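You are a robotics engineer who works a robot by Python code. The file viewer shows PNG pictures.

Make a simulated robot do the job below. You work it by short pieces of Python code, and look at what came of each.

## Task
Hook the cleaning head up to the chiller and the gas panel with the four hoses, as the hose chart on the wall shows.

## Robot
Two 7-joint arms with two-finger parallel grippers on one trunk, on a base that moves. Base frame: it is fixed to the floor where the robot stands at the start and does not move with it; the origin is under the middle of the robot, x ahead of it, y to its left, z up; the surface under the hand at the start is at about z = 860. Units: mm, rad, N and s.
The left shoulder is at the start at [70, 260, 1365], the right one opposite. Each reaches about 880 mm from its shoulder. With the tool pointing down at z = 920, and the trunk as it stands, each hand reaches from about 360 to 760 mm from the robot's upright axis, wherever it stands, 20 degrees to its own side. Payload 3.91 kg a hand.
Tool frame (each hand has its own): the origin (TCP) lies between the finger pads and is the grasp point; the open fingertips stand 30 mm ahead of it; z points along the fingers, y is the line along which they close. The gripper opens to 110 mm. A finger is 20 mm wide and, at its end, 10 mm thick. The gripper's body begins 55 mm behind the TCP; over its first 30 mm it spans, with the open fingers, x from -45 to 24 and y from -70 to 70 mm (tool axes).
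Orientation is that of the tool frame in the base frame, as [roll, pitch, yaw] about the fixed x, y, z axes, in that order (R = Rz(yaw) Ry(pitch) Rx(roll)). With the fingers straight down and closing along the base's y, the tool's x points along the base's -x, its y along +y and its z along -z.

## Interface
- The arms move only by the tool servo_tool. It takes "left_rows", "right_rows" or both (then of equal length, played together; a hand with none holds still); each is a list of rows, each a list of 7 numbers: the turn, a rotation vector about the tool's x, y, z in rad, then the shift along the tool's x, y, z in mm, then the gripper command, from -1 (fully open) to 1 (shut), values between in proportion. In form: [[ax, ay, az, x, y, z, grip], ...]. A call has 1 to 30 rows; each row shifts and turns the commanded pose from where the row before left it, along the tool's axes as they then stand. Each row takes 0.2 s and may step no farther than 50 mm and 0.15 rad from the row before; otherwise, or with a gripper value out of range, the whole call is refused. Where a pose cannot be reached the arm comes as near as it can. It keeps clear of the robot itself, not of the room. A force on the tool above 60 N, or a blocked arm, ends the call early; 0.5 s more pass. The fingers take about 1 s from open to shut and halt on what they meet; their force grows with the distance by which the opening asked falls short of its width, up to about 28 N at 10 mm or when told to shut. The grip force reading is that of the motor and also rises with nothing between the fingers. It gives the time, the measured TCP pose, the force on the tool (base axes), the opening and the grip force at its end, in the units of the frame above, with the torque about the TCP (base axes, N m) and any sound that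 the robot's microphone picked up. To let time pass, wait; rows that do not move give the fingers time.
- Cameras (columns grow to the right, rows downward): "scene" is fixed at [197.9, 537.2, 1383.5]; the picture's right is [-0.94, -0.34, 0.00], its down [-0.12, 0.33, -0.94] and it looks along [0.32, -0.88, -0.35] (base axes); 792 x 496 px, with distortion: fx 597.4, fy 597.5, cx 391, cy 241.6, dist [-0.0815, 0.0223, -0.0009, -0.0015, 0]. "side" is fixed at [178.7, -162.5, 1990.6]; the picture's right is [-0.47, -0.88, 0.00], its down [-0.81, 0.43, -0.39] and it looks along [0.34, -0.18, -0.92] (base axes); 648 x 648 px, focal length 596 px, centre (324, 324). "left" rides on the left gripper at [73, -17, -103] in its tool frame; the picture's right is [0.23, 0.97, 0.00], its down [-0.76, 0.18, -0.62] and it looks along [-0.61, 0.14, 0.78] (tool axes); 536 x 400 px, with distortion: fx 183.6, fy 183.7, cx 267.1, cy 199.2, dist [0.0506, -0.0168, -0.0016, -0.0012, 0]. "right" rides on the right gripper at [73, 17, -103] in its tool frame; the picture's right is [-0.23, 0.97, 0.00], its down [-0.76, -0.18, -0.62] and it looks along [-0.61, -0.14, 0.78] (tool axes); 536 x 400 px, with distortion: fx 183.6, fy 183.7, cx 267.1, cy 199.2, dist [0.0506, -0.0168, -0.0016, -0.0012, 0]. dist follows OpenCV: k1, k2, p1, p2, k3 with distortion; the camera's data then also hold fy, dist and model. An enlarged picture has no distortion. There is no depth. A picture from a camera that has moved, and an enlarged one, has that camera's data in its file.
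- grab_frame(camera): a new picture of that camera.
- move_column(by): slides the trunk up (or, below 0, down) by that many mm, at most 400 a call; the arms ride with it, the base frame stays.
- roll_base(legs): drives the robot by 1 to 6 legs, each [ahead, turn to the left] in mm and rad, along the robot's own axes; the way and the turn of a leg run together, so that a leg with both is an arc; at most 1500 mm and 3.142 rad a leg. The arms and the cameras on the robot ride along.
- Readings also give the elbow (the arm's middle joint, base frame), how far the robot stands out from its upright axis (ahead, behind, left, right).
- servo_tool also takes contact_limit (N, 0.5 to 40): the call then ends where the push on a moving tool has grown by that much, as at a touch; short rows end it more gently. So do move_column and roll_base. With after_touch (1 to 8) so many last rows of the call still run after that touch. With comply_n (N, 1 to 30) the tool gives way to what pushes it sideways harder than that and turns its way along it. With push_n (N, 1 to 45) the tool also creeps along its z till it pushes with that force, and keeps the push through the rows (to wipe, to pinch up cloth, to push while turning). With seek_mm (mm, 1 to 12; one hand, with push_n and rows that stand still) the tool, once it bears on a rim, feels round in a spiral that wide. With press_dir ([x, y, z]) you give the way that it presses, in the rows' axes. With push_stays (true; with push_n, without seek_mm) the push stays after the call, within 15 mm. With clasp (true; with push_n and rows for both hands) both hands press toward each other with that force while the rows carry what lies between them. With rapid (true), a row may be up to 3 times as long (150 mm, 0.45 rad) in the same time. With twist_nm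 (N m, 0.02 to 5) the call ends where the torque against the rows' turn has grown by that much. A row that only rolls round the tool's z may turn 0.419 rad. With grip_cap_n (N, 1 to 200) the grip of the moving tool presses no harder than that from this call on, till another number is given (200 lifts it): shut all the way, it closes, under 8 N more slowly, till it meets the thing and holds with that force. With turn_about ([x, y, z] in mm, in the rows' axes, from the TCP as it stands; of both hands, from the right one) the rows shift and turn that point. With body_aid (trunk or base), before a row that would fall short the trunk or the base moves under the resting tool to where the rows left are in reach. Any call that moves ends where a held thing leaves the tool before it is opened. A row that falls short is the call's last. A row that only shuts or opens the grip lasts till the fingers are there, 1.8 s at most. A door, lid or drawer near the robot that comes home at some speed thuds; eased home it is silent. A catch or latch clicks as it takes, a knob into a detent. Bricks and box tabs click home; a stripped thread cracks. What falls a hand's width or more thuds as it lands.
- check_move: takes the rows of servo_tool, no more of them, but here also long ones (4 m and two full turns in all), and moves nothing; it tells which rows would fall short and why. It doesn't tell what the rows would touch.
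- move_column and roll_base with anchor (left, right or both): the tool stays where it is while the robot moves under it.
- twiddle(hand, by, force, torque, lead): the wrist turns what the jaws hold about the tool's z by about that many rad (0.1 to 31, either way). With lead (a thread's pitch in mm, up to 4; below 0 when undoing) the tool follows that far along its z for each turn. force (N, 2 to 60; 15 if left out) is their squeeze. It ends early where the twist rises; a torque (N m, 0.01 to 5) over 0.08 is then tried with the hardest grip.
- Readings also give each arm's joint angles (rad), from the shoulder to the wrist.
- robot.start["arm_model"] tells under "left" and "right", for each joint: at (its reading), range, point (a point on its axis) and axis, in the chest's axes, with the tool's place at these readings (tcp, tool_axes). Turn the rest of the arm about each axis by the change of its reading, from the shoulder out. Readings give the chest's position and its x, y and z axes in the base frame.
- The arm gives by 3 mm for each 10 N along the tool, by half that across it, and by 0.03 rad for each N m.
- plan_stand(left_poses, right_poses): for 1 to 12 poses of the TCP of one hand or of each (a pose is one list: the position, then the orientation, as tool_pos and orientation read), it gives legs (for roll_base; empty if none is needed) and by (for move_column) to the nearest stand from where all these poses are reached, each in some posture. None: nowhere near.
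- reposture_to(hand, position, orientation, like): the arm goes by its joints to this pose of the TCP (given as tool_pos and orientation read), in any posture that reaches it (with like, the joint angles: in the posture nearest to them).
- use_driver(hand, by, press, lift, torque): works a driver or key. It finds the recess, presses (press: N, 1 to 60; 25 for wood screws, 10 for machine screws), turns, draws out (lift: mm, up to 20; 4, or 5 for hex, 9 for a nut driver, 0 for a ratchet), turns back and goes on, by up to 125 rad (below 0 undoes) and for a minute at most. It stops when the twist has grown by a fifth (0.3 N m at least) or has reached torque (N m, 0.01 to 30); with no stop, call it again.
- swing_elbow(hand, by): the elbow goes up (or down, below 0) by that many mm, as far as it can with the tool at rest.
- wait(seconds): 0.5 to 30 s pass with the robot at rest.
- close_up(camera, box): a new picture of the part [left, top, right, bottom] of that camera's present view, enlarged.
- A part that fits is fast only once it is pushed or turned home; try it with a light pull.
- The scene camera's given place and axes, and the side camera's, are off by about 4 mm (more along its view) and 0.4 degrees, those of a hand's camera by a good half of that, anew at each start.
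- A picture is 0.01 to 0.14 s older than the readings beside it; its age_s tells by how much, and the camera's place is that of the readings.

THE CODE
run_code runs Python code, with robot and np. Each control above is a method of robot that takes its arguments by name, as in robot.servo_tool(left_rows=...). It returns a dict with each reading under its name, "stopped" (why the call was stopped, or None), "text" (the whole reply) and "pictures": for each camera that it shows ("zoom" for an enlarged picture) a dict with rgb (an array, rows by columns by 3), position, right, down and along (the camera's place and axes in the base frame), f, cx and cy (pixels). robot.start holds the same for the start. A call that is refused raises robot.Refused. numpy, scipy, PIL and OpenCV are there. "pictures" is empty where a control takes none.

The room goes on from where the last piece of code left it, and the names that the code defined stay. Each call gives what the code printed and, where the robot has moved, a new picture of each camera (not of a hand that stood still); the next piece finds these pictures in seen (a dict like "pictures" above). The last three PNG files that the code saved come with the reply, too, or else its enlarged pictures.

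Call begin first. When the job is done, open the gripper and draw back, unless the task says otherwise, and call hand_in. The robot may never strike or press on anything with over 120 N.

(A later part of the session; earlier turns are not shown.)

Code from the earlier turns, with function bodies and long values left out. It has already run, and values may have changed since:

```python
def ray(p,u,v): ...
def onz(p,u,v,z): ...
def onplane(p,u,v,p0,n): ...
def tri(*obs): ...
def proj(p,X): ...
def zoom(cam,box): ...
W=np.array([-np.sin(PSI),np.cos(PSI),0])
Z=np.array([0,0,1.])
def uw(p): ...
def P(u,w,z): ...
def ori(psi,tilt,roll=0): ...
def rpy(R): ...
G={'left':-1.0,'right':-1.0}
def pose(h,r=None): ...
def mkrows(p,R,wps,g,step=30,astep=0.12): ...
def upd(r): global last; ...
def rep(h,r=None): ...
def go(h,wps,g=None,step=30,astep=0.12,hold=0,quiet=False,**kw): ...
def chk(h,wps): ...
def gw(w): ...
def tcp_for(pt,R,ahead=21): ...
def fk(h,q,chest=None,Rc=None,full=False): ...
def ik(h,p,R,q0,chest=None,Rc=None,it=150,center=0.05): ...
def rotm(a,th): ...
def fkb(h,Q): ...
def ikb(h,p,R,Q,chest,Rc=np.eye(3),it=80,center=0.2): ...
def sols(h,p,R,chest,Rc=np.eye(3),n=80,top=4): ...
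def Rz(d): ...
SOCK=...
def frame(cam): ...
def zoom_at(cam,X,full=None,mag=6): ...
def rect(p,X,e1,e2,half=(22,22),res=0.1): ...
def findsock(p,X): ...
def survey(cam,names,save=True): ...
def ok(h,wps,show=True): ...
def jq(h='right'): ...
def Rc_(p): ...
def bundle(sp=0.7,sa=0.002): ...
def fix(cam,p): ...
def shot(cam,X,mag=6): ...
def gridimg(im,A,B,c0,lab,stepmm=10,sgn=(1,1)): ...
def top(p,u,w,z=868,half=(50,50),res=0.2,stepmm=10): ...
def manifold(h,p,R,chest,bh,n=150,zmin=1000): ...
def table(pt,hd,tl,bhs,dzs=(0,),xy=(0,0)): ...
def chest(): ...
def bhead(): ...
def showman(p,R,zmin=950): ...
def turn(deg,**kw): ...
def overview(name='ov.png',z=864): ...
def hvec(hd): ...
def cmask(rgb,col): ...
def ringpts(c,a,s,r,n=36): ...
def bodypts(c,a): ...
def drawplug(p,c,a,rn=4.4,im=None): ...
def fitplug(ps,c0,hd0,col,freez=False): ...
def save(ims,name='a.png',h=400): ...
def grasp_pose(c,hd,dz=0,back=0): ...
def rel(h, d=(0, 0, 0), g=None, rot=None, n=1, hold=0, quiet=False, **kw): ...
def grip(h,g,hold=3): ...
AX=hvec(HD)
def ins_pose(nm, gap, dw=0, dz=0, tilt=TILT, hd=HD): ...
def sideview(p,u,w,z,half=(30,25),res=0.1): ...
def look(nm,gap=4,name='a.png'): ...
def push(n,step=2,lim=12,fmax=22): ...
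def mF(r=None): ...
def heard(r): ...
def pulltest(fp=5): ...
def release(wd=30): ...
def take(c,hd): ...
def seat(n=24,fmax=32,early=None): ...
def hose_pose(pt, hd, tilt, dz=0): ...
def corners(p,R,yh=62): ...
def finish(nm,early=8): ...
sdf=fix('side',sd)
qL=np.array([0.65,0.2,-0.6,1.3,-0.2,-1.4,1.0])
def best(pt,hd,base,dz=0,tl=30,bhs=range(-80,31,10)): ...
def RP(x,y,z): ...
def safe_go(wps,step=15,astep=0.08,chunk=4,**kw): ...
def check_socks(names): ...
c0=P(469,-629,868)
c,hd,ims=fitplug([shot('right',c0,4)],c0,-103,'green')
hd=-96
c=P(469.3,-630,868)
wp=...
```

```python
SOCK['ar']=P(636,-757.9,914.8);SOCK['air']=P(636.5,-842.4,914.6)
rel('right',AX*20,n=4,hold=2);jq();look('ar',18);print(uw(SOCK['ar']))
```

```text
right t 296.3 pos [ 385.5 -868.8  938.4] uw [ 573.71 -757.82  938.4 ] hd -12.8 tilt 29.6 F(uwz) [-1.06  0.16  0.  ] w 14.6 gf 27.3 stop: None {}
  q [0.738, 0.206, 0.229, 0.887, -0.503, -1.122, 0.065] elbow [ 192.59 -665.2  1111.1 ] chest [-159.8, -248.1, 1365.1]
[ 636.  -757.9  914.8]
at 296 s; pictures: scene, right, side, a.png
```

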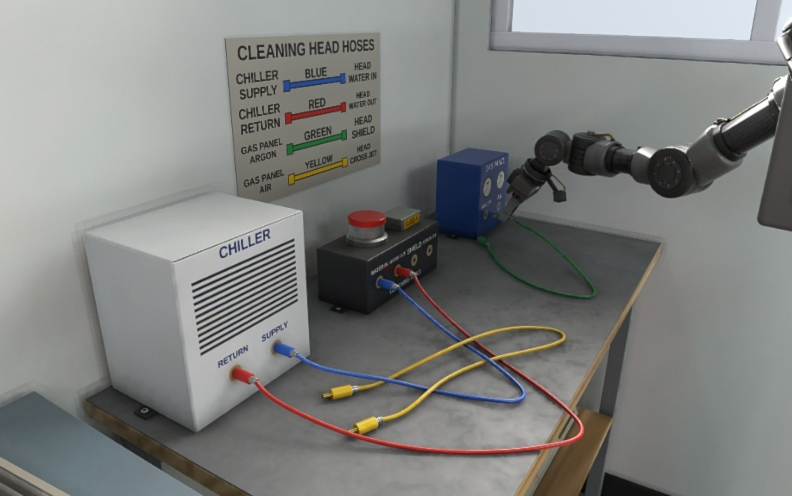

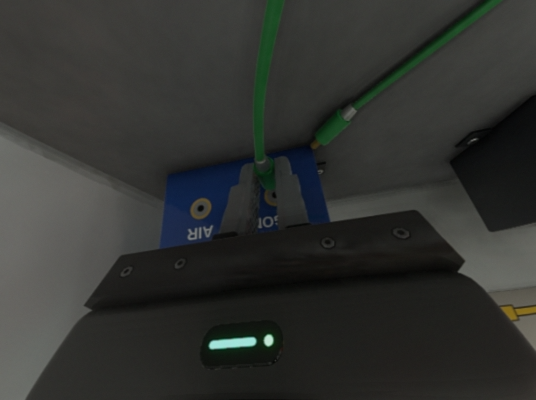

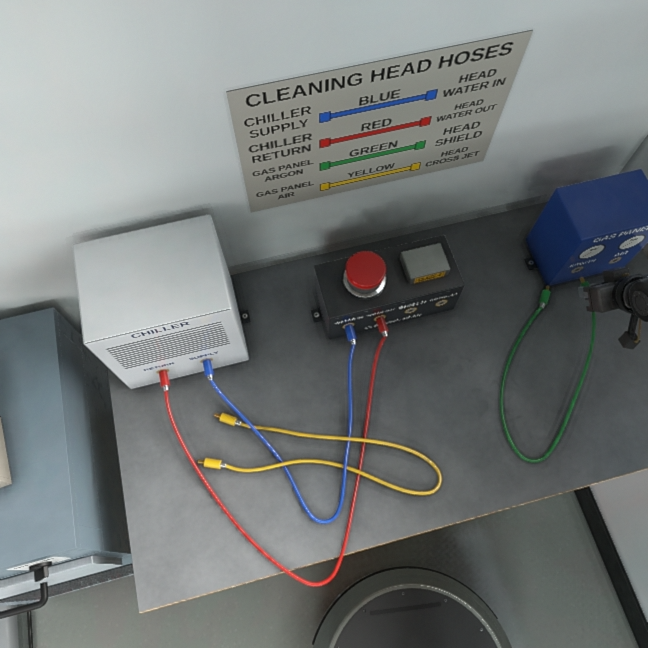

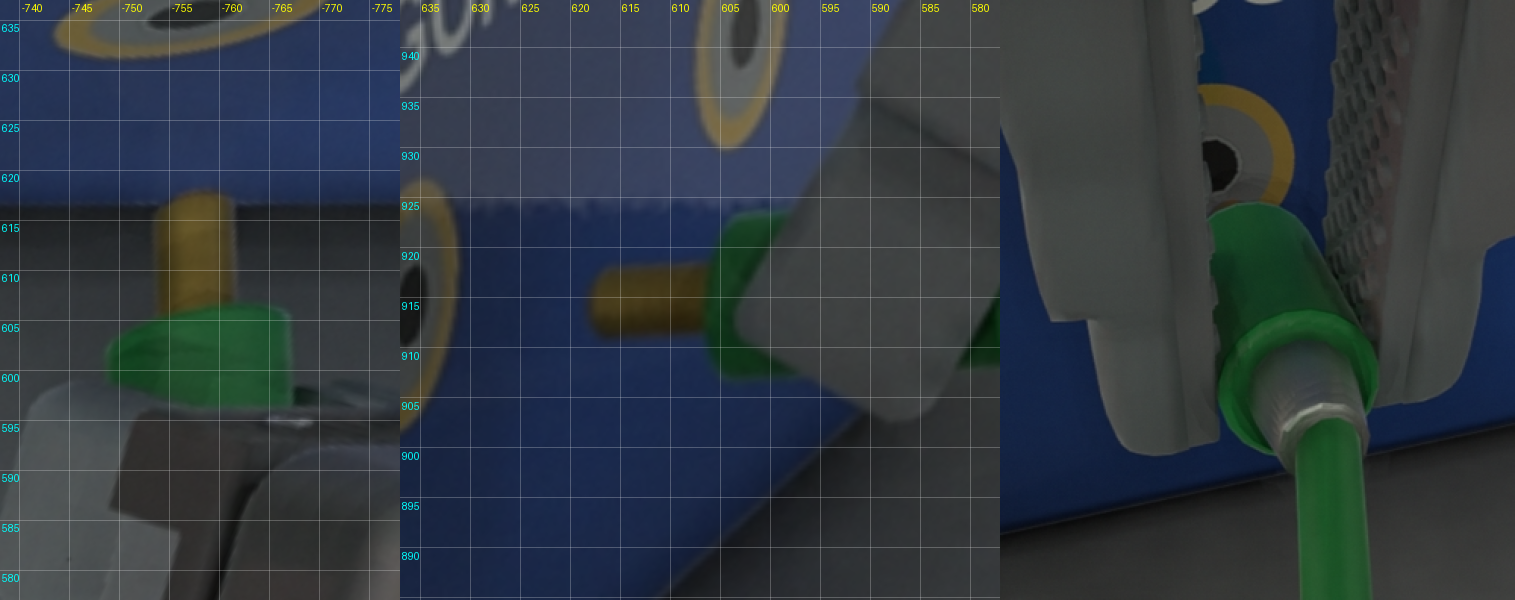

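```python
TIP=[-22.9,0,41.4]
rel('right',rot=-W*np.radians(2.5),n=2,turn_about=TIP)
rel('right',AX*15,n=4,hold=2);jq();look('ar',4);
```

```text
right t 297.2 pos [ 384.4 -867.2  938.1] uw [ 572.27 -756.51  938.1 ] hd -13.0 tilt 32.3 F(uwz) [-0.17  0.27  0.3 ] w 14.6 gf 27.9 stop: None {}
right t 298.5 pos [ 400.1 -872.6  936.7] uw [ 588.79 -758.18  936.7 ] hd -13.0 tilt 32.3 F(uwz) [ 0.13  0.34 -0.5 ] w 14.6 gf 27.9 stop: None {}
  q [0.759, 0.208, 0.202, 0.826, -0.461, -1.035, 0.04] elbow [ 197.14 -665.36 1118.3 ] chest [-159.8, -248.0, 1365.1]
at 299 s; pictures: scene, right, side, a.png
```

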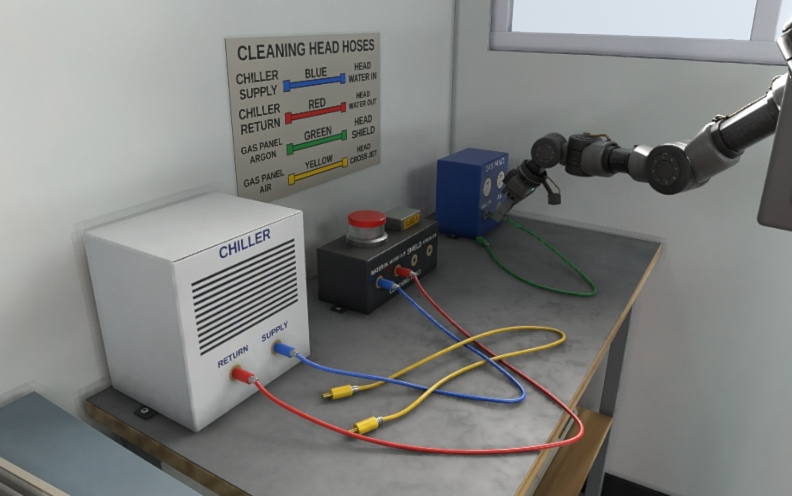

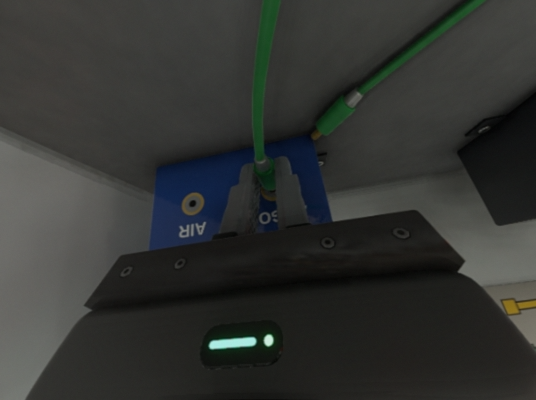

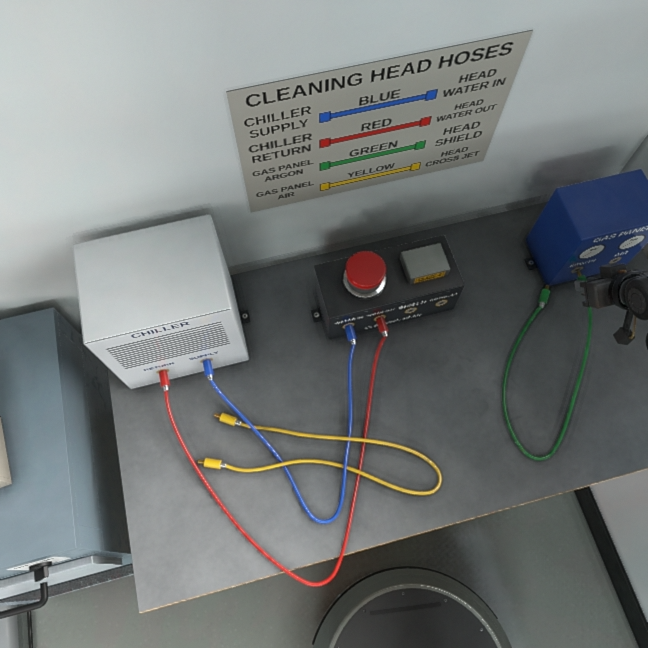

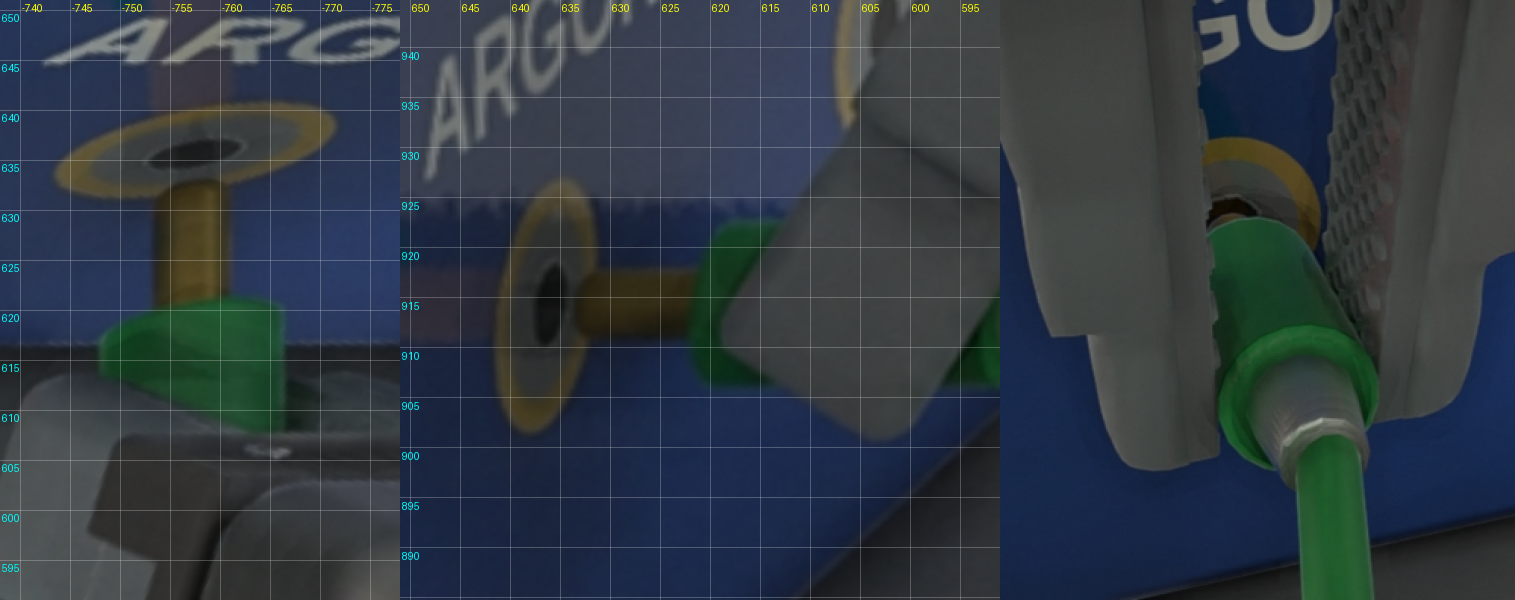

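```python
rel('right',-W*0.2-Z*0.2,hold=1);print(finish('ar',7));jq()
```

```text
right t 299.1 pos [ 399.8 -872.5  936.6] uw [ 588.47 -758.15  936.6 ] hd -13.0 tilt 32.3 F(uwz) [-0.44 -0.31  0.3 ] w 14.6 gf 28.1 stop: None {}
 2.4 [ 590.91 -757.17  935.6 ] F [-0.25  0.42 -0.28] w 14.6 []
 2.8 [ 591.31 -756.67  937.6 ] F [ 0.07  0.01 -0.47] w 14.6 []
 7.5 [ 596.   -757.83  937.  ] F [-0.57  0.47 -1.12] w 14.6 []
 6.9 [ 595.36 -758.18  937.1 ] F [-2.17  0.84 -0.32] w 14.6 []
 8.8 [ 597.29 -758.96  936.6 ] F [-4.19  0.77 -0.23] w 14.6 []
 11.4 [ 599.84 -758.46  937.2 ] F [-4.09  0.29  0.05] w 14.6 []
 11.2 [ 599.66 -759.43  937.5 ] F [-5.1   0.76 -0.08] w 14.6 []
 12.1 [ 600.59 -758.6   936.9 ] F [-8.81  0.95  0.06] w 14.6 []
 13.5 [ 601.99 -759.3   937.5 ] F [-10.61   2.09   0.52] w 14.6 []
 14.0 [ 602.5  -759.28  937.6 ] F [-13.29   1.4    1.19] w 14.6 []
 17.1 [ 605.6  -758.04  937.8 ] F [-11.78   0.52   0.  ] w 14.6 ['heard: snap']
 pull [ 605.48 -757.96  937.5 ] [-3.54 -0.4  -0.22] []
 pull [ 605.48 -757.96  937.5 ] [ 0.43 -1.81 -2.15] []
 pull [ 605.48 -757.96  937.4 ] [ 2.9  -1.96 -1.67] []
 pull [ 605.38 -757.99  937.4 ] [ 4.27 -0.68 -2.42] []
 pull [ 605.4  -758.08  937.4 ] [ 4.51 -0.74 -2.23] []
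 pull [ 605.38 -757.99  937.3 ] [ 6.62 -1.62 -2.93] []
 rest [ 3.47 -1.24 -2.01]
right t 319.8 pos [ 414.8 -877.2  937.1] uw [ 604.15 -759.3   937.1 ] hd -13.0 tilt 32.4 F(uwz) [ 0.02 -0.51 -0.2 ] w 29.6 gf 0.1 stop: None {}
right t 321.3 pos [ 391.5 -871.1  981.1] uw [ 580.07 -758.69  981.1 ] hd -13.0 tilt 32.4 F(uwz) [-0.72  0.45 -0.2 ] w 29.6 gf 0.1 stop: None {}
right t 322.2 pos [ 371.1 -866.2 1003.3] uw [ 559.09 -758.57 1003.3 ] hd -13.0 tilt 32.4 F(uwz) [ 0.24 -0.15  0.  ] w 29.6 gf 0.2 stop: None {}
True
  q [0.707, 0.152, 0.387, 1.161, -0.672, -1.33, 0.131] elbow [ 184.39 -650.38 1100.9 ] chest [-161.2, -247.4, 1365.2]
at 322 s; pictures: scene, right, side, b.png
```

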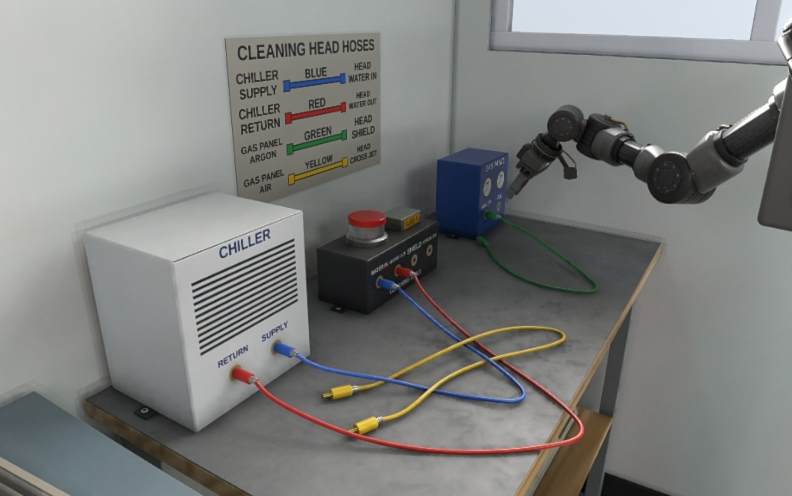

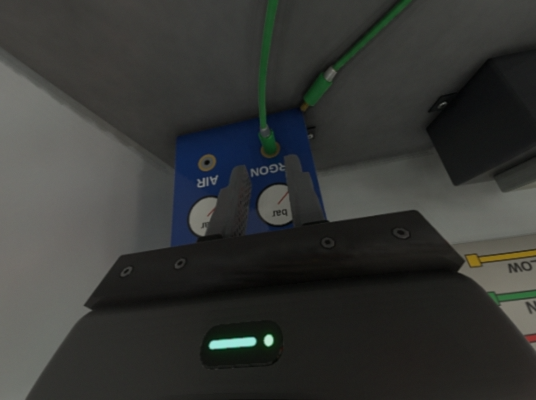

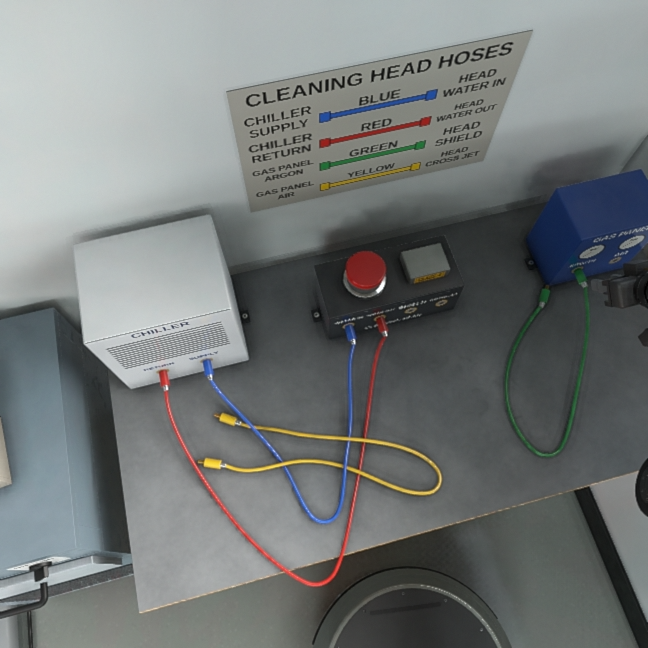

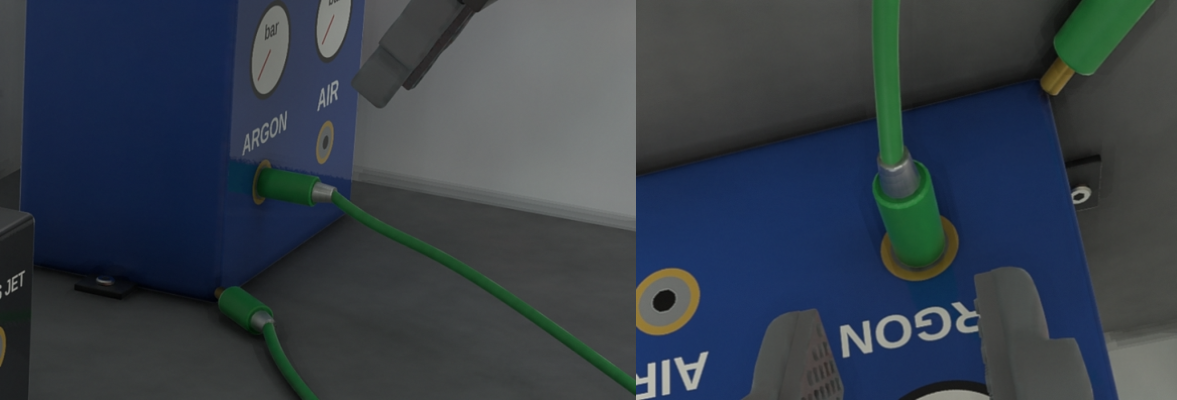

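```python
c0=onz(sdf,544,298,868);print(uw(c0))
c,hd,ims=fitplug([shot('side',c0,6),shot('right',c0,4)],c0,-55,'green');save(ims)
print(corners(*grasp_pose(c,hd),70))
print(best(c,hd,uw(chest()[0])[:2]))
```

```text
[ 610.15 -691.11  868.  ]
fit [ 613.26 -692.71  868.  ] hd -51.0 [] rms 0.52
[[ 568.15 -746.31  962.13]
 [ 556.29 -737.12  988.11]
 [ 653.9  -635.64  962.13]
 [ 642.05 -626.46  988.11]
 [ 520.92 -709.71  927.63]
 [ 509.06 -700.52  953.61]
 [ 606.67 -599.04  927.63]
 [ 594.81 -589.86  953.61]]
-20:0.58/1132 -10:0.77/1089 0:0.74/1063 10:0.71/1044 20:0.70/1029 30:0.70/1017
at 322 s; pictures: a.png
```

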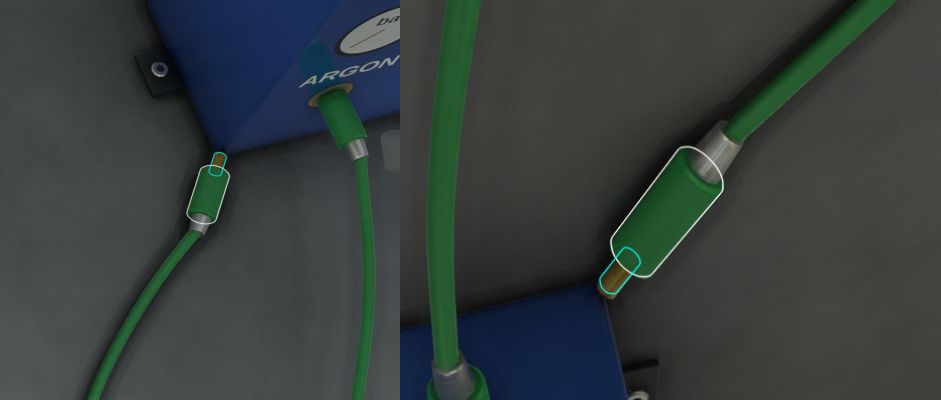

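```python
safe_go([(P(475,-700,1000),ori(-25,35))],step=20,chunk=10)
turn(-7);rep('right')
wp=[(P(540,-630,980),ori(-40,30)),grasp_pose(c,hd,45,25),grasp_pose(c,hd,28,10)]
if ok('right',wp+[grasp_pose(c,hd)]):
    G['right']=gw(30)
    if safe_go(wp,chunk=8):
        c1,h1,i2=fitplug([shot('right',c,4)],c,hd,'green')
        go('right',[grasp_pose(c,hd,15)],step=4,hold=1,contact_limit=4)
        if take(c,hd): rel('right',Z*20-hvec(hd)*20,n=4)
        save(i2+[shot('right',c,4)['rgb']])
```

```text
right t 324.0 pos [ 304.2 -790.1  999.4] uw [ 476.58 -699.76  999.4 ] hd -24.9 tilt 35.0 F(uwz) [-0.48  0.3  -0.1 ] w 29.6 gf 0.0 stop: None {}
  q [0.415, 0.026, 0.325, 1.688, -0.597, -1.484, 0.34] elbow [ 112.08 -587.32 1032.7 ] chest [-161.0, -247.5, 1365.2]
turn None [-159.6, -249.9, -0.118] -6.9
right t 326.6 pos [ 421.4 -661.8 1000.2] uw [ 561.39 -548.09 1000.2 ] hd -10.9 tilt 35.0 F(uwz) [-0.02  0.1   0.5 ] w 29.6 gf 0.1 stop: None {}
right t 330.4 pos [ 422.7 -795.1  918.8] uw [ 593.09 -677.57  918.8 ] hd -51.2 tilt 30.0 F(uwz) [ 0.7   0.06 -1.  ] w 29.6 gf 0.0 stop: None {}
  q [0.503, 0.377, -0.11, 1.23, -0.124, -1.328, 0.89] elbow [ 208.22 -641.19 1070.6 ] chest [-160.9, -247.0, 1364.7]
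fit [ 613.6 -692.3  868. ] hd -51.6 [] rms 0.60
right t 331.8 pos [ 428.8 -802.6  907.3] uw [ 600.75 -683.48  907.3 ] hd -50.6 tilt 30.0 F(uwz) [ 0.14 -0.17 -1.4 ] w 29.6 gf 0.0 stop: None {}
touch [ 602.34 -683.72  891.1 ] True
  q [0.531, 0.374, -0.147, 1.096, -0.098, -1.22, 0.885] elbow [ 218.33 -640.06 1076.2 ] chest [-160.5, -246.4, 1365.0]
right t 336.8 pos [ 430.6 -803.   891.1] uw [ 602.59 -683.46  891.1 ] hd -51.0 tilt 29.9 F(uwz) [-0.06  0.7   0.5 ] w 14.6 gf 28.1 stop: None {}
right t 338.1 pos [ 418.2 -786.8  911.2] uw [ 586.82 -670.52  911.2 ] hd -51.0 tilt 29.9 F(uwz) [0.03 0.31 0.8 ] w 14.6 gf 27.5 stop: None {}
at 338 s; pictures: scene, right, left, side, a.png
```

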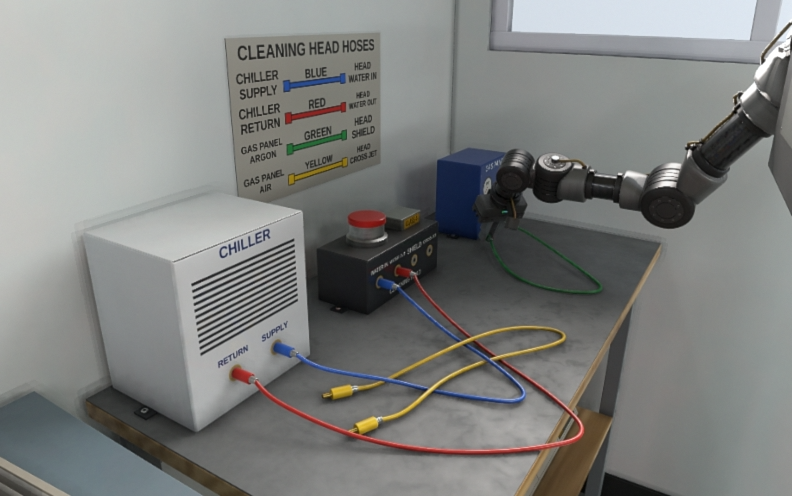

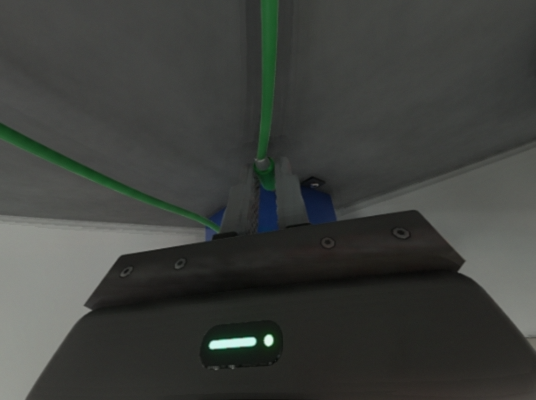

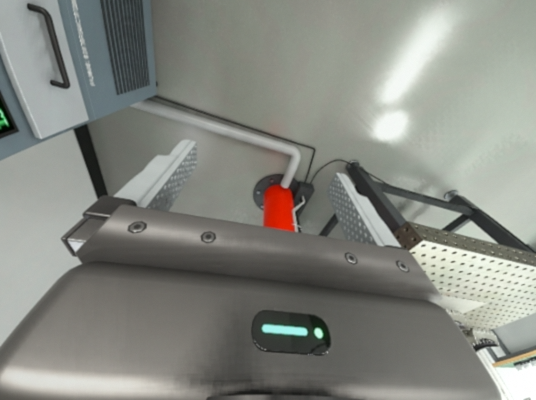

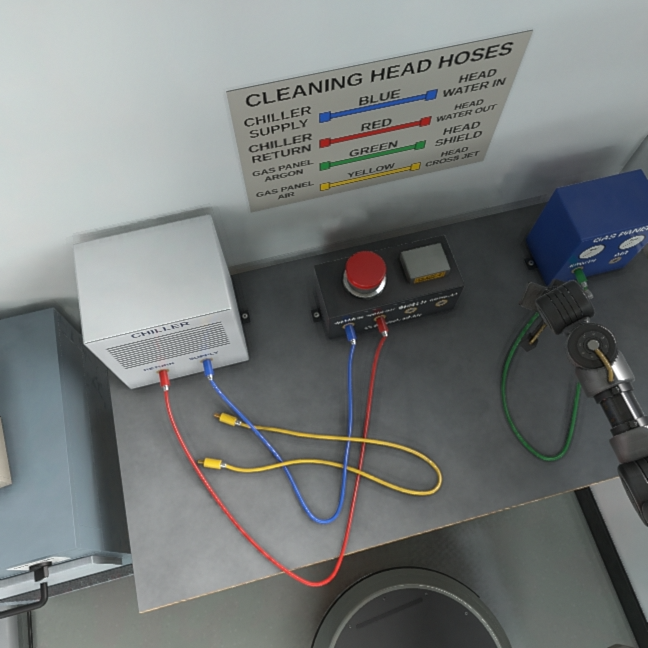

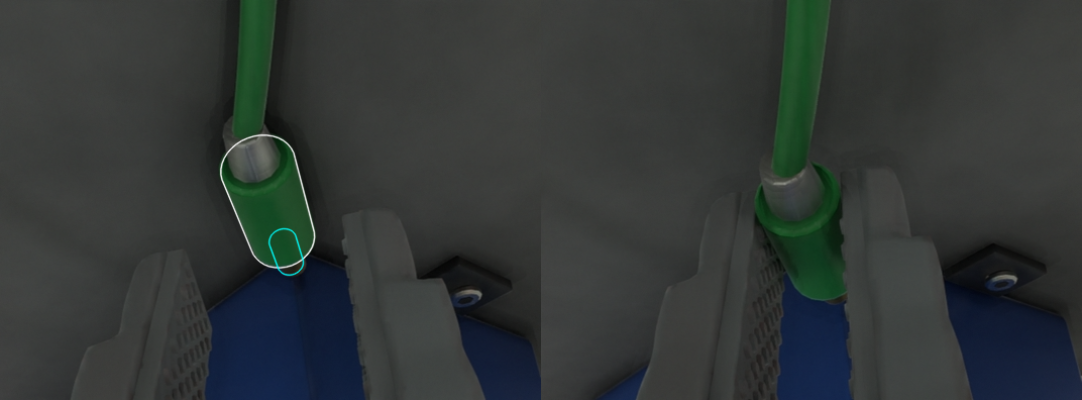

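```python
wp=[(P(555,-600,942),ori(-30,30)),(P(550,-480,942),ori(-13,30)),ins_pose('sh',24)]
if ok('right',wp+[ins_pose('sh',-22)]):
    if safe_go(wp,step=10,astep=0.06,chunk=8): rel('right',hold=2,quiet=True);look('sh',22);print(uw(SOCK['sh']))
```

```text
right t 346.1 pos [ 461.2 -522.4  937.3] uw [ 568.31 -403.28  937.3 ] hd -13.3 tilt 30.3 F(uwz) [ 0.05 -0.19 -0.1 ] w 14.6 gf 27.9 stop: None {}
  q [0.489, 0.124, -0.337, 1.445, -0.274, -1.381, 0.707] elbow [ 203.31 -542.3  1048.  ] chest [-160.2, -247.5, 1365.0]
[ 634.37 -401.33  915.19]
at 347 s; pictures: scene, right, side, a.png
```

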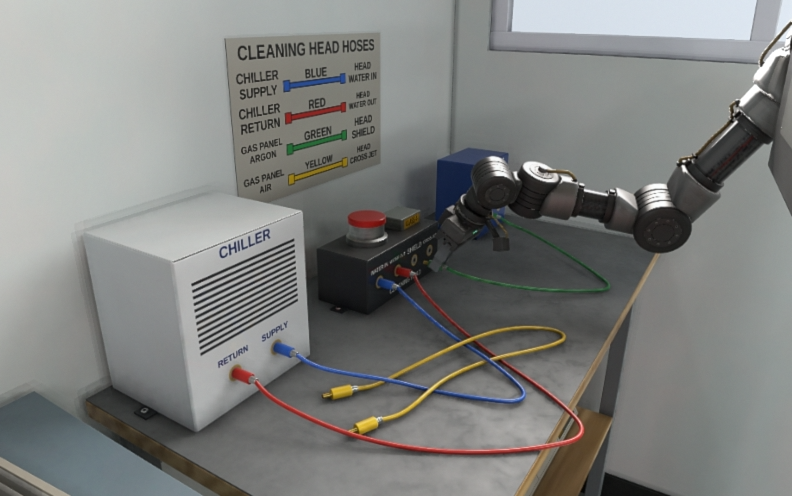

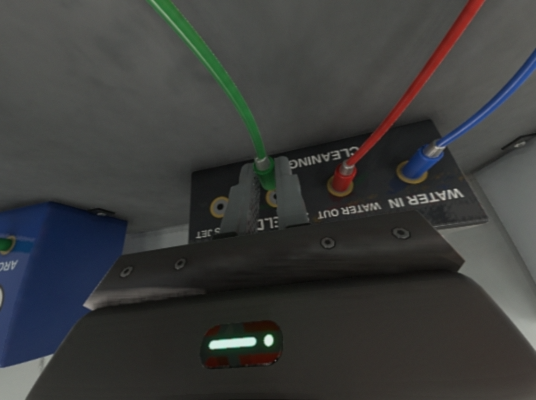

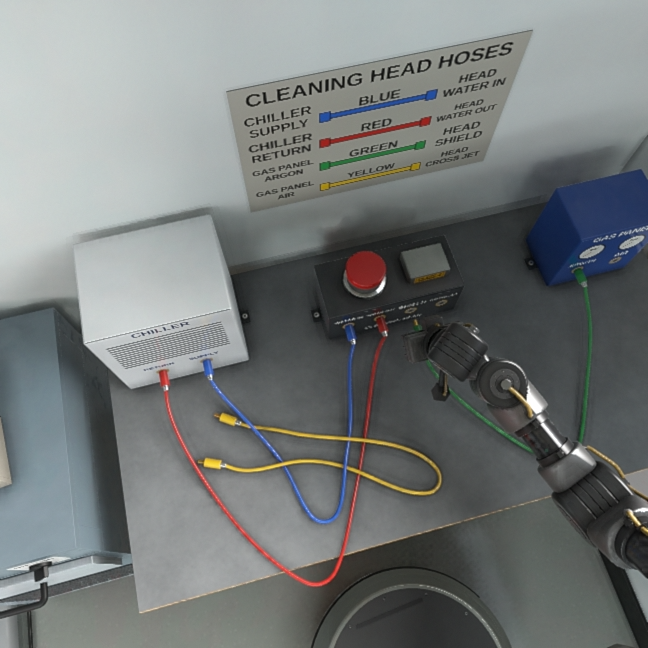

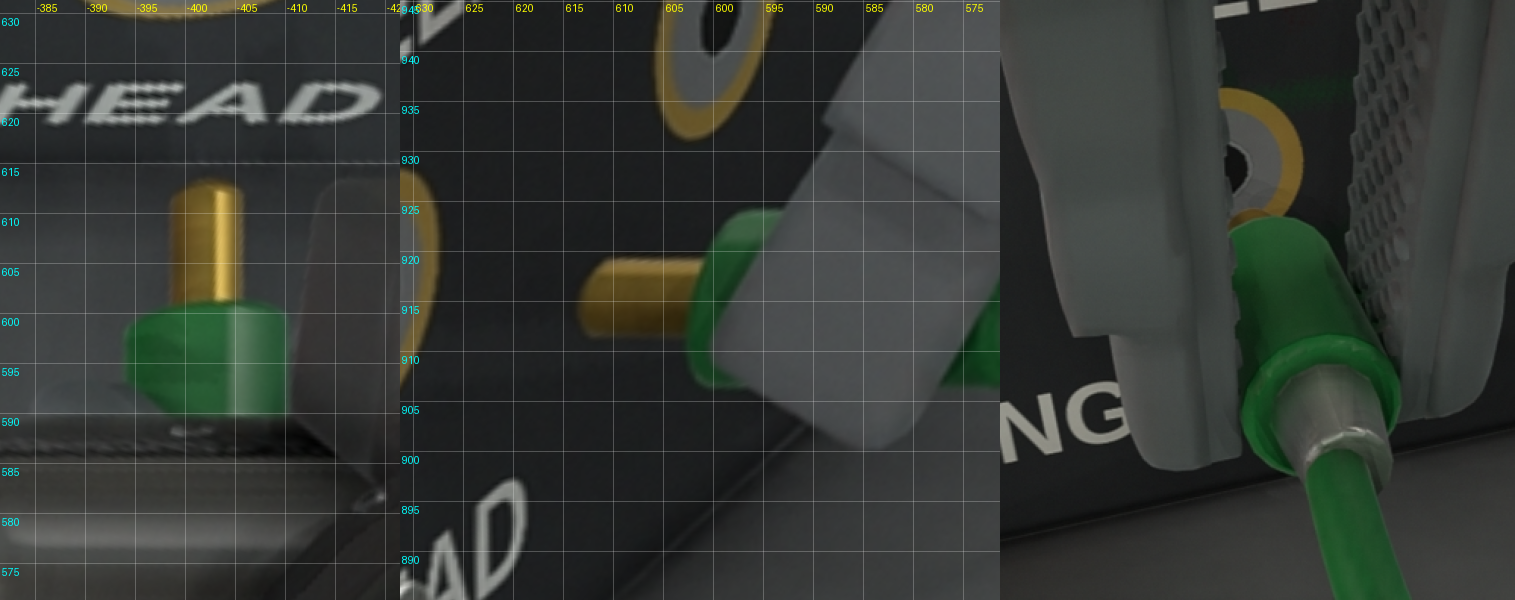

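```python
rel('right',AX*19+W*0.8,n=4,hold=2);look('sh',4);
```

```text
right t 348.3 pos [ 481.  -526.1  938.7] uw [ 588.43 -402.36  938.7 ] hd -13.3 tilt 30.3 F(uwz) [-0.74  0.54 -0.1 ] w 14.6 gf 27.9 stop: None {}
at 348 s; pictures: scene, right, side, a.png
```

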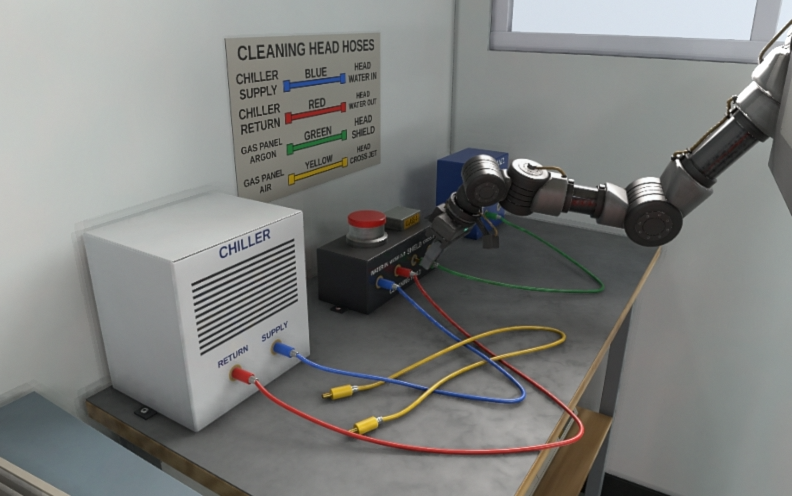

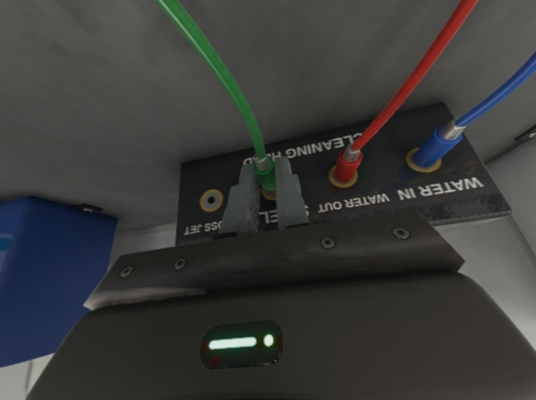

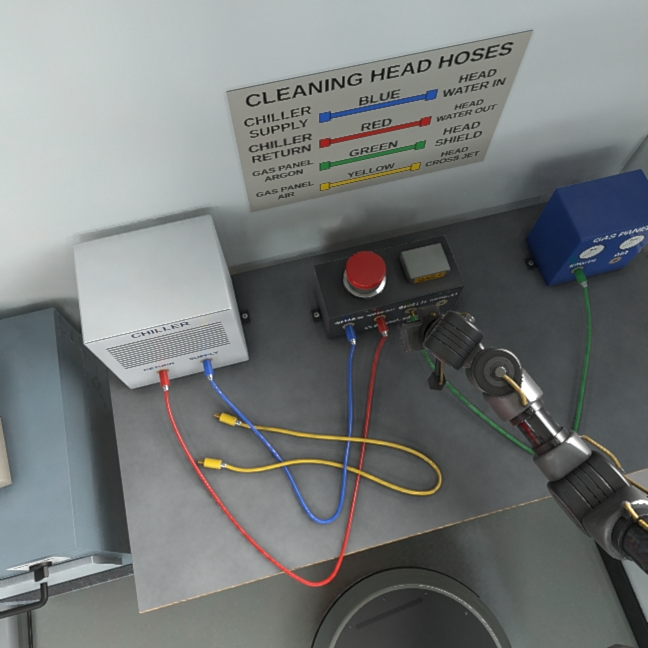

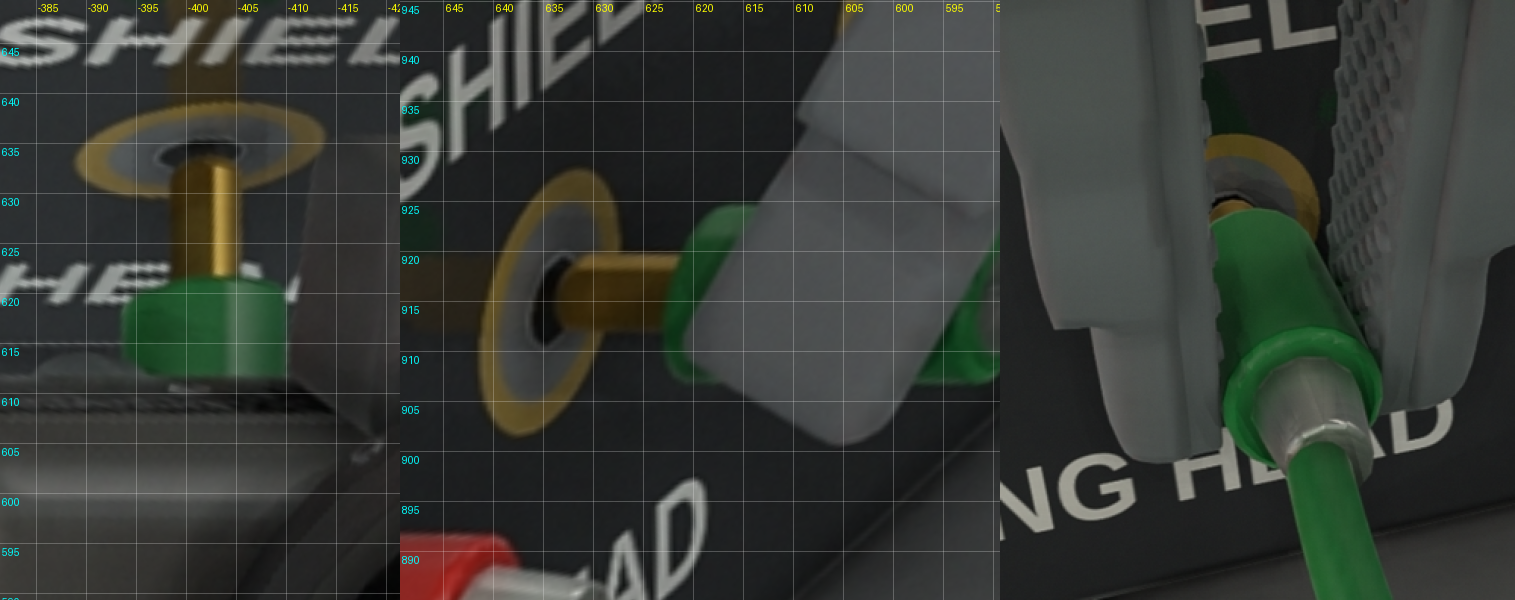

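```python
rel('right',W*0.5-Z*0.7,hold=2);print(finish('sh',6));jq();overview()
```

```text
right t 349.1 pos [ 481.9 -525.4  937.3] uw [ 589.14 -401.48  937.3 ] hd -13.3 tilt 30.3 F(uwz) [-0.24 -1.19 -0.2 ] w 14.6 gf 28.2 stop: None {}
 0.9 [ 590.03 -400.45  938.  ] F [-0.56 -0.62 -0.33] w 14.6 []
 1.9 [ 591.06 -401.33  937.  ] F [-0.44 -0.52 -0.22] w 14.6 []
 4.8 [ 593.9  -401.18  938.1 ] F [-1.65 -1.1   0.88] w 14.6 []
 6.0 [ 595.13 -401.61  938.  ] F [-4.45 -1.22  0.08] w 14.6 []
 6.5 [ 595.66 -401.69  938.1 ] F [-6.4  -1.95 -0.03] w 14.6 []
 9.3 [ 598.4  -401.98  937.8 ] F [-5.21 -1.41 -0.52] w 14.6 []
 9.4 [ 598.52 -402.05  938.2 ] F [-8.9  -1.6   0.26] w 14.6 []
 11.5 [ 600.63 -401.86  938.6 ] F [-11.97  -1.68   0.42] w 14.6 []
 11.8 [ 600.98 -401.58  938.2 ] F [-14.48  -1.78   0.31] w 14.6 []
 15.0 [ 604.15 -401.96  938.2 ] F [-11.44  -2.37   1.51] w 14.6 ['heard: snap']
 pull [ 604.13 -401.86  938.  ] [-4.7  -3.41  0.15] []
 pull [ 604.05 -401.98  938.  ] [-2.62 -2.54 -0.34] []
 pull [ 604.05 -401.98  937.9 ] [-1.08 -1.14 -0.62] []
 pull [ 603.96 -402.01  937.8 ] [ 3.27 -1.34  0.15] []
 pull [ 603.88 -402.13  937.7 ] [ 4.77 -0.64 -0.01] []
 pull [ 603.65 -402.9   937.4 ] [ 8.07 -0.7  -0.08] []
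 rest [ 1.15 -0.79  0.24]
right t 368.8 pos [ 496.  -529.9  937.6] uw [ 603.9  -402.64  937.6 ] hd -12.9 tilt 30.4 F(uwz) [-0.22  0.05  0.  ] w 29.6 gf 0.0 stop: None {}
right t 370.0 pos [ 471.9 -521.6  982.9] uw [ 578.54 -400.06  982.9 ] hd -12.7 tilt 30.5 F(uwz) [1.12 0.06 0.3 ] w 29.6 gf 0.0 stop: None {}
right t 371.0 pos [ 454.9 -518.5 1002. ] uw [ 561.28 -400.92 1002.  ] hd -12.9 tilt 30.5 F(uwz) [-0.42 -0.41  0.  ] w 29.6 gf 0.2 stop: None {}
True
  q [0.499, 0.056, -0.216, 1.609, -0.333, -1.581, 0.639] elbow [ 206.5  -519.57 1045.5 ] chest [-160.6, -247.3, 1364.8]
at 371 s; pictures: scene, right, side, b.png, ov.png
```

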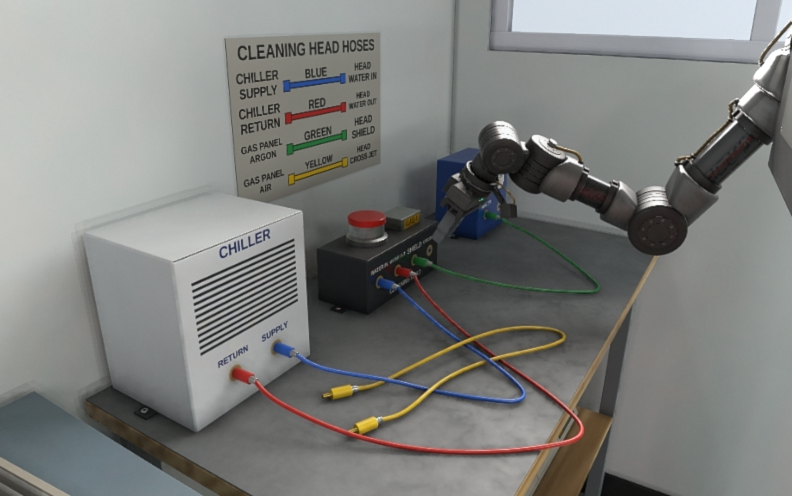

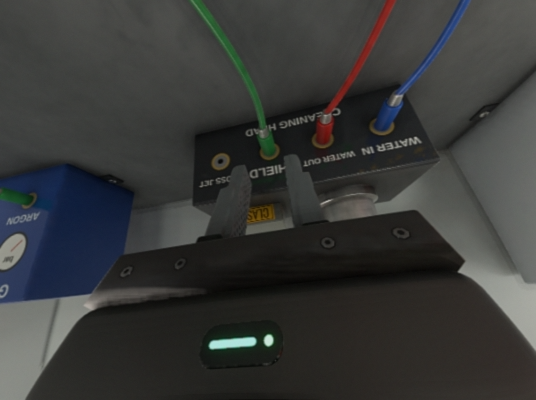

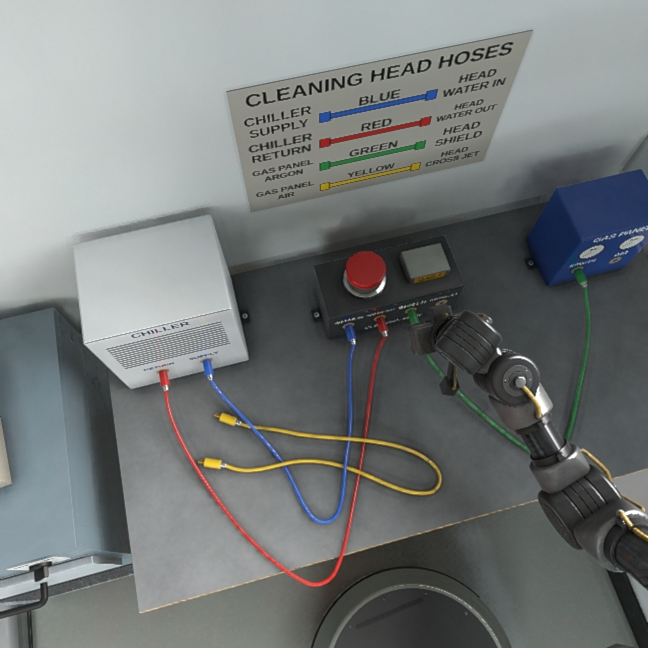

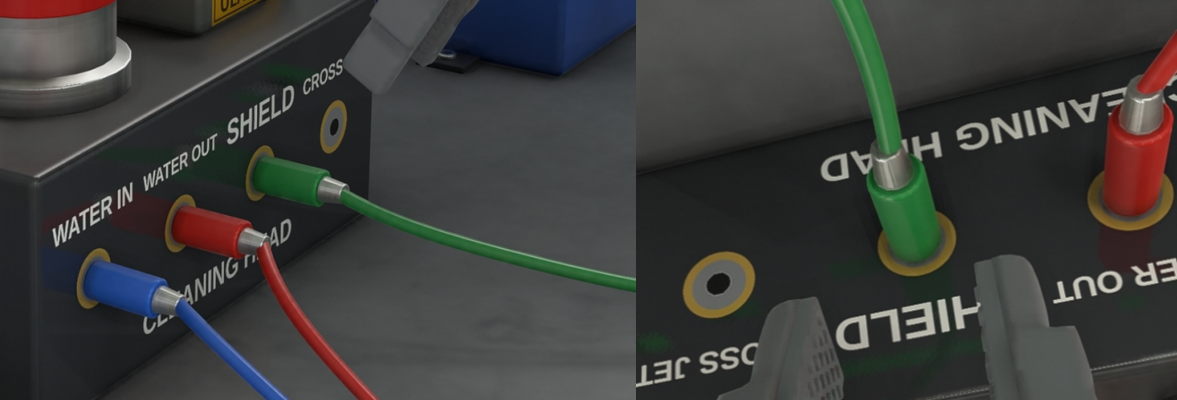

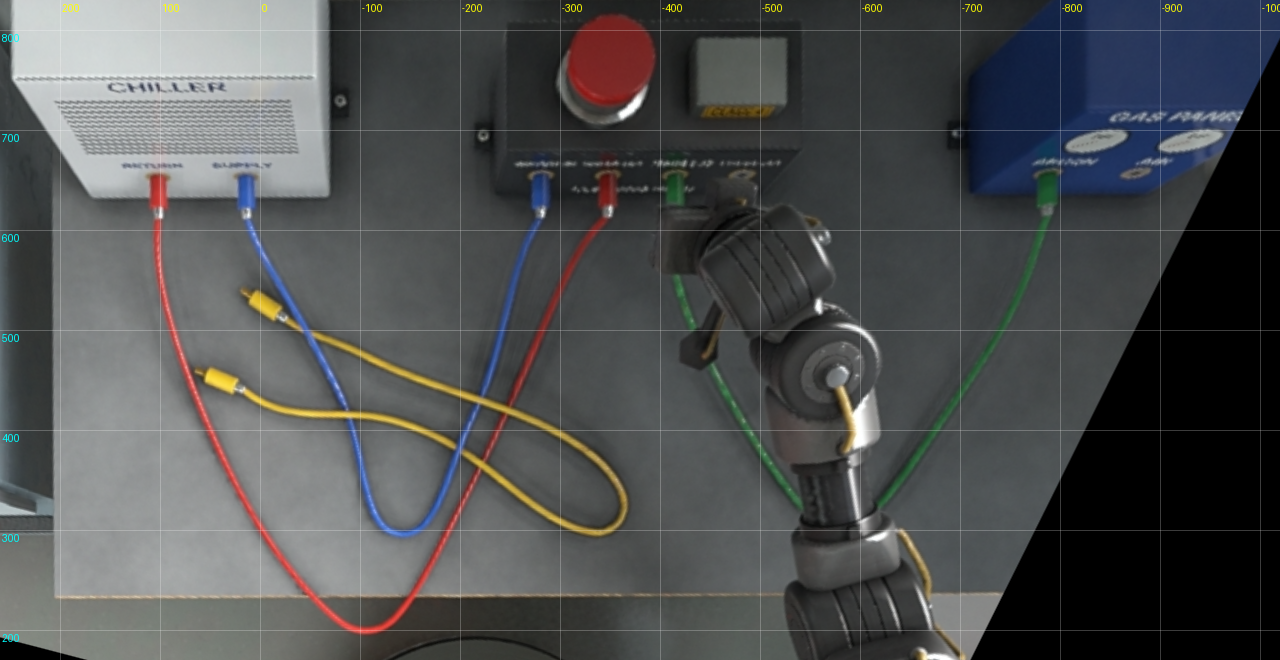

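```python
pA=shot('side',P(370,-300,875),4);pB=shot('scene',P(370,-300,875),4)
from scipy.ndimage import distance_transform_edt as edt
def trace(pA,pB,col,zs=np.arange(860,905,0.5),sub=14):
    dA=edt(cmask(pA['rgb'],col));dB=edt(cmask(pB['rgb'],col))
    from scipy.ndimage import maximum_filter,map_coordinates
    ridge=(dA>=maximum_filter(dA,3))&(dA>2);ys,xs=np.nonzero(ridge);out=[]
    for x,y in zip(xs,ys):
        X0=onz(pA,x,y,870)
        if any(np.linalg.norm(X0[:2]-o[0][:2])<sub for o in out): continue
        Xs=np.array([onz(pA,x,y,z) for z in zs]);uv=proj(pB,Xs)
        v=map_coordinates(dB,[uv[:,1],uv[:,0]],order=1)
        if v.max()>1.5: out.append((X0,Xs[np.argmax(v)]))
    return np.array([uw(o[1]) for o in out])
tr=trace(pA,pB,'yellow');print(tr[np.argsort(tr[:,1])].round(1))
base=uw(chest()[0])[:2]
def best2(pt,hd,tl,bhs=range(-50,21,10),q0=None):
    R=ori(hd,tl);out=[]
    for bh in bhs:
        Q,err,mg,pts=ikb('right',tcp_for(pt,R,28),R,(qL if q0 is None else q0)[None],P(*base,1364),Rz(bh),it=30,center=0.1)
        if err[0]<2 and mg[0]>0.15: e=uw(pts[0,3]);out.append('%d:%.2f/w%d,z%d'%(bh,mg[0],e[1],e[2]))
    return ' '.join(out)
for pt,hd in ((P(395,-295,878),46),(P(400,-480,890),50),(P(400,-660,890),50),(P(400,-660,890),20)):
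    print(uw(pt),hd,best2(pt,hd,30))
```

```text
[[ 323.6 -364.3  863. ]
 [ 337.5 -361.7  863. ]
 [ 309.8 -359.4  864. ]
 [ 350.  -354.9  864.5]
 [ 300.2 -348.5  863.5]
 [ 361.1 -345.5  866.5]
 [ 370.7 -335.   868.5]
 [ 297.1 -332.5  869.5]
 [ 379.7 -322.9  870.5]
 [ 300.7 -316.9  869.5]
 [ 387.2 -310.8  872.5]
 [ 306.3 -301.8  871. ]
 [ 394.9 -296.9  874. ]
 [ 314.  -288.   871. ]
 [ 401.2 -284.   876. ]
 [ 321.7 -276.1  870.5]
 [ 406.8 -270.9  877. ]
 [ 330.4 -264.   870.5]
 [ 412.4 -257.9  878. ]
 [ 339.5 -252.3  870.5]
 [ 417.6 -244.7  879. ]
 [ 348.4 -241.1  870.5]
 [ 357.5 -229.9  870. ]
 [ 422.8 -229.6  879.5]
 [ 366.1 -218.5  869.5]
 [ 427.  -216.2  881. ]
 [ 374.6 -204.9  873.5]
 [ 432.8 -199.9  880.5]
 [ 386.  -188.5  868. ]
 [ 437.2 -186.5  880.5]
 [ 392.7 -175.8  867.5]
 [ 441.7 -173.2  880.5]
 [ 399.3 -162.2  866. ]
 [ 446.8 -160.   879.5]
 [ 404.2 -149.   866. ]]
[ 395. -295.  878.] 46 -30:0.21/w-519,z1048
[ 400. -480.  890.] 50 
[ 400. -660.  890.] 50 -50:0.25/w-683,z1179 -10:0.15/w-819,z1144
[ 400. -660.  890.] 20 -50:0.30/w-682,z1113
at 371 s; pictures: 660_zoom.png, 662_zoom.png
```

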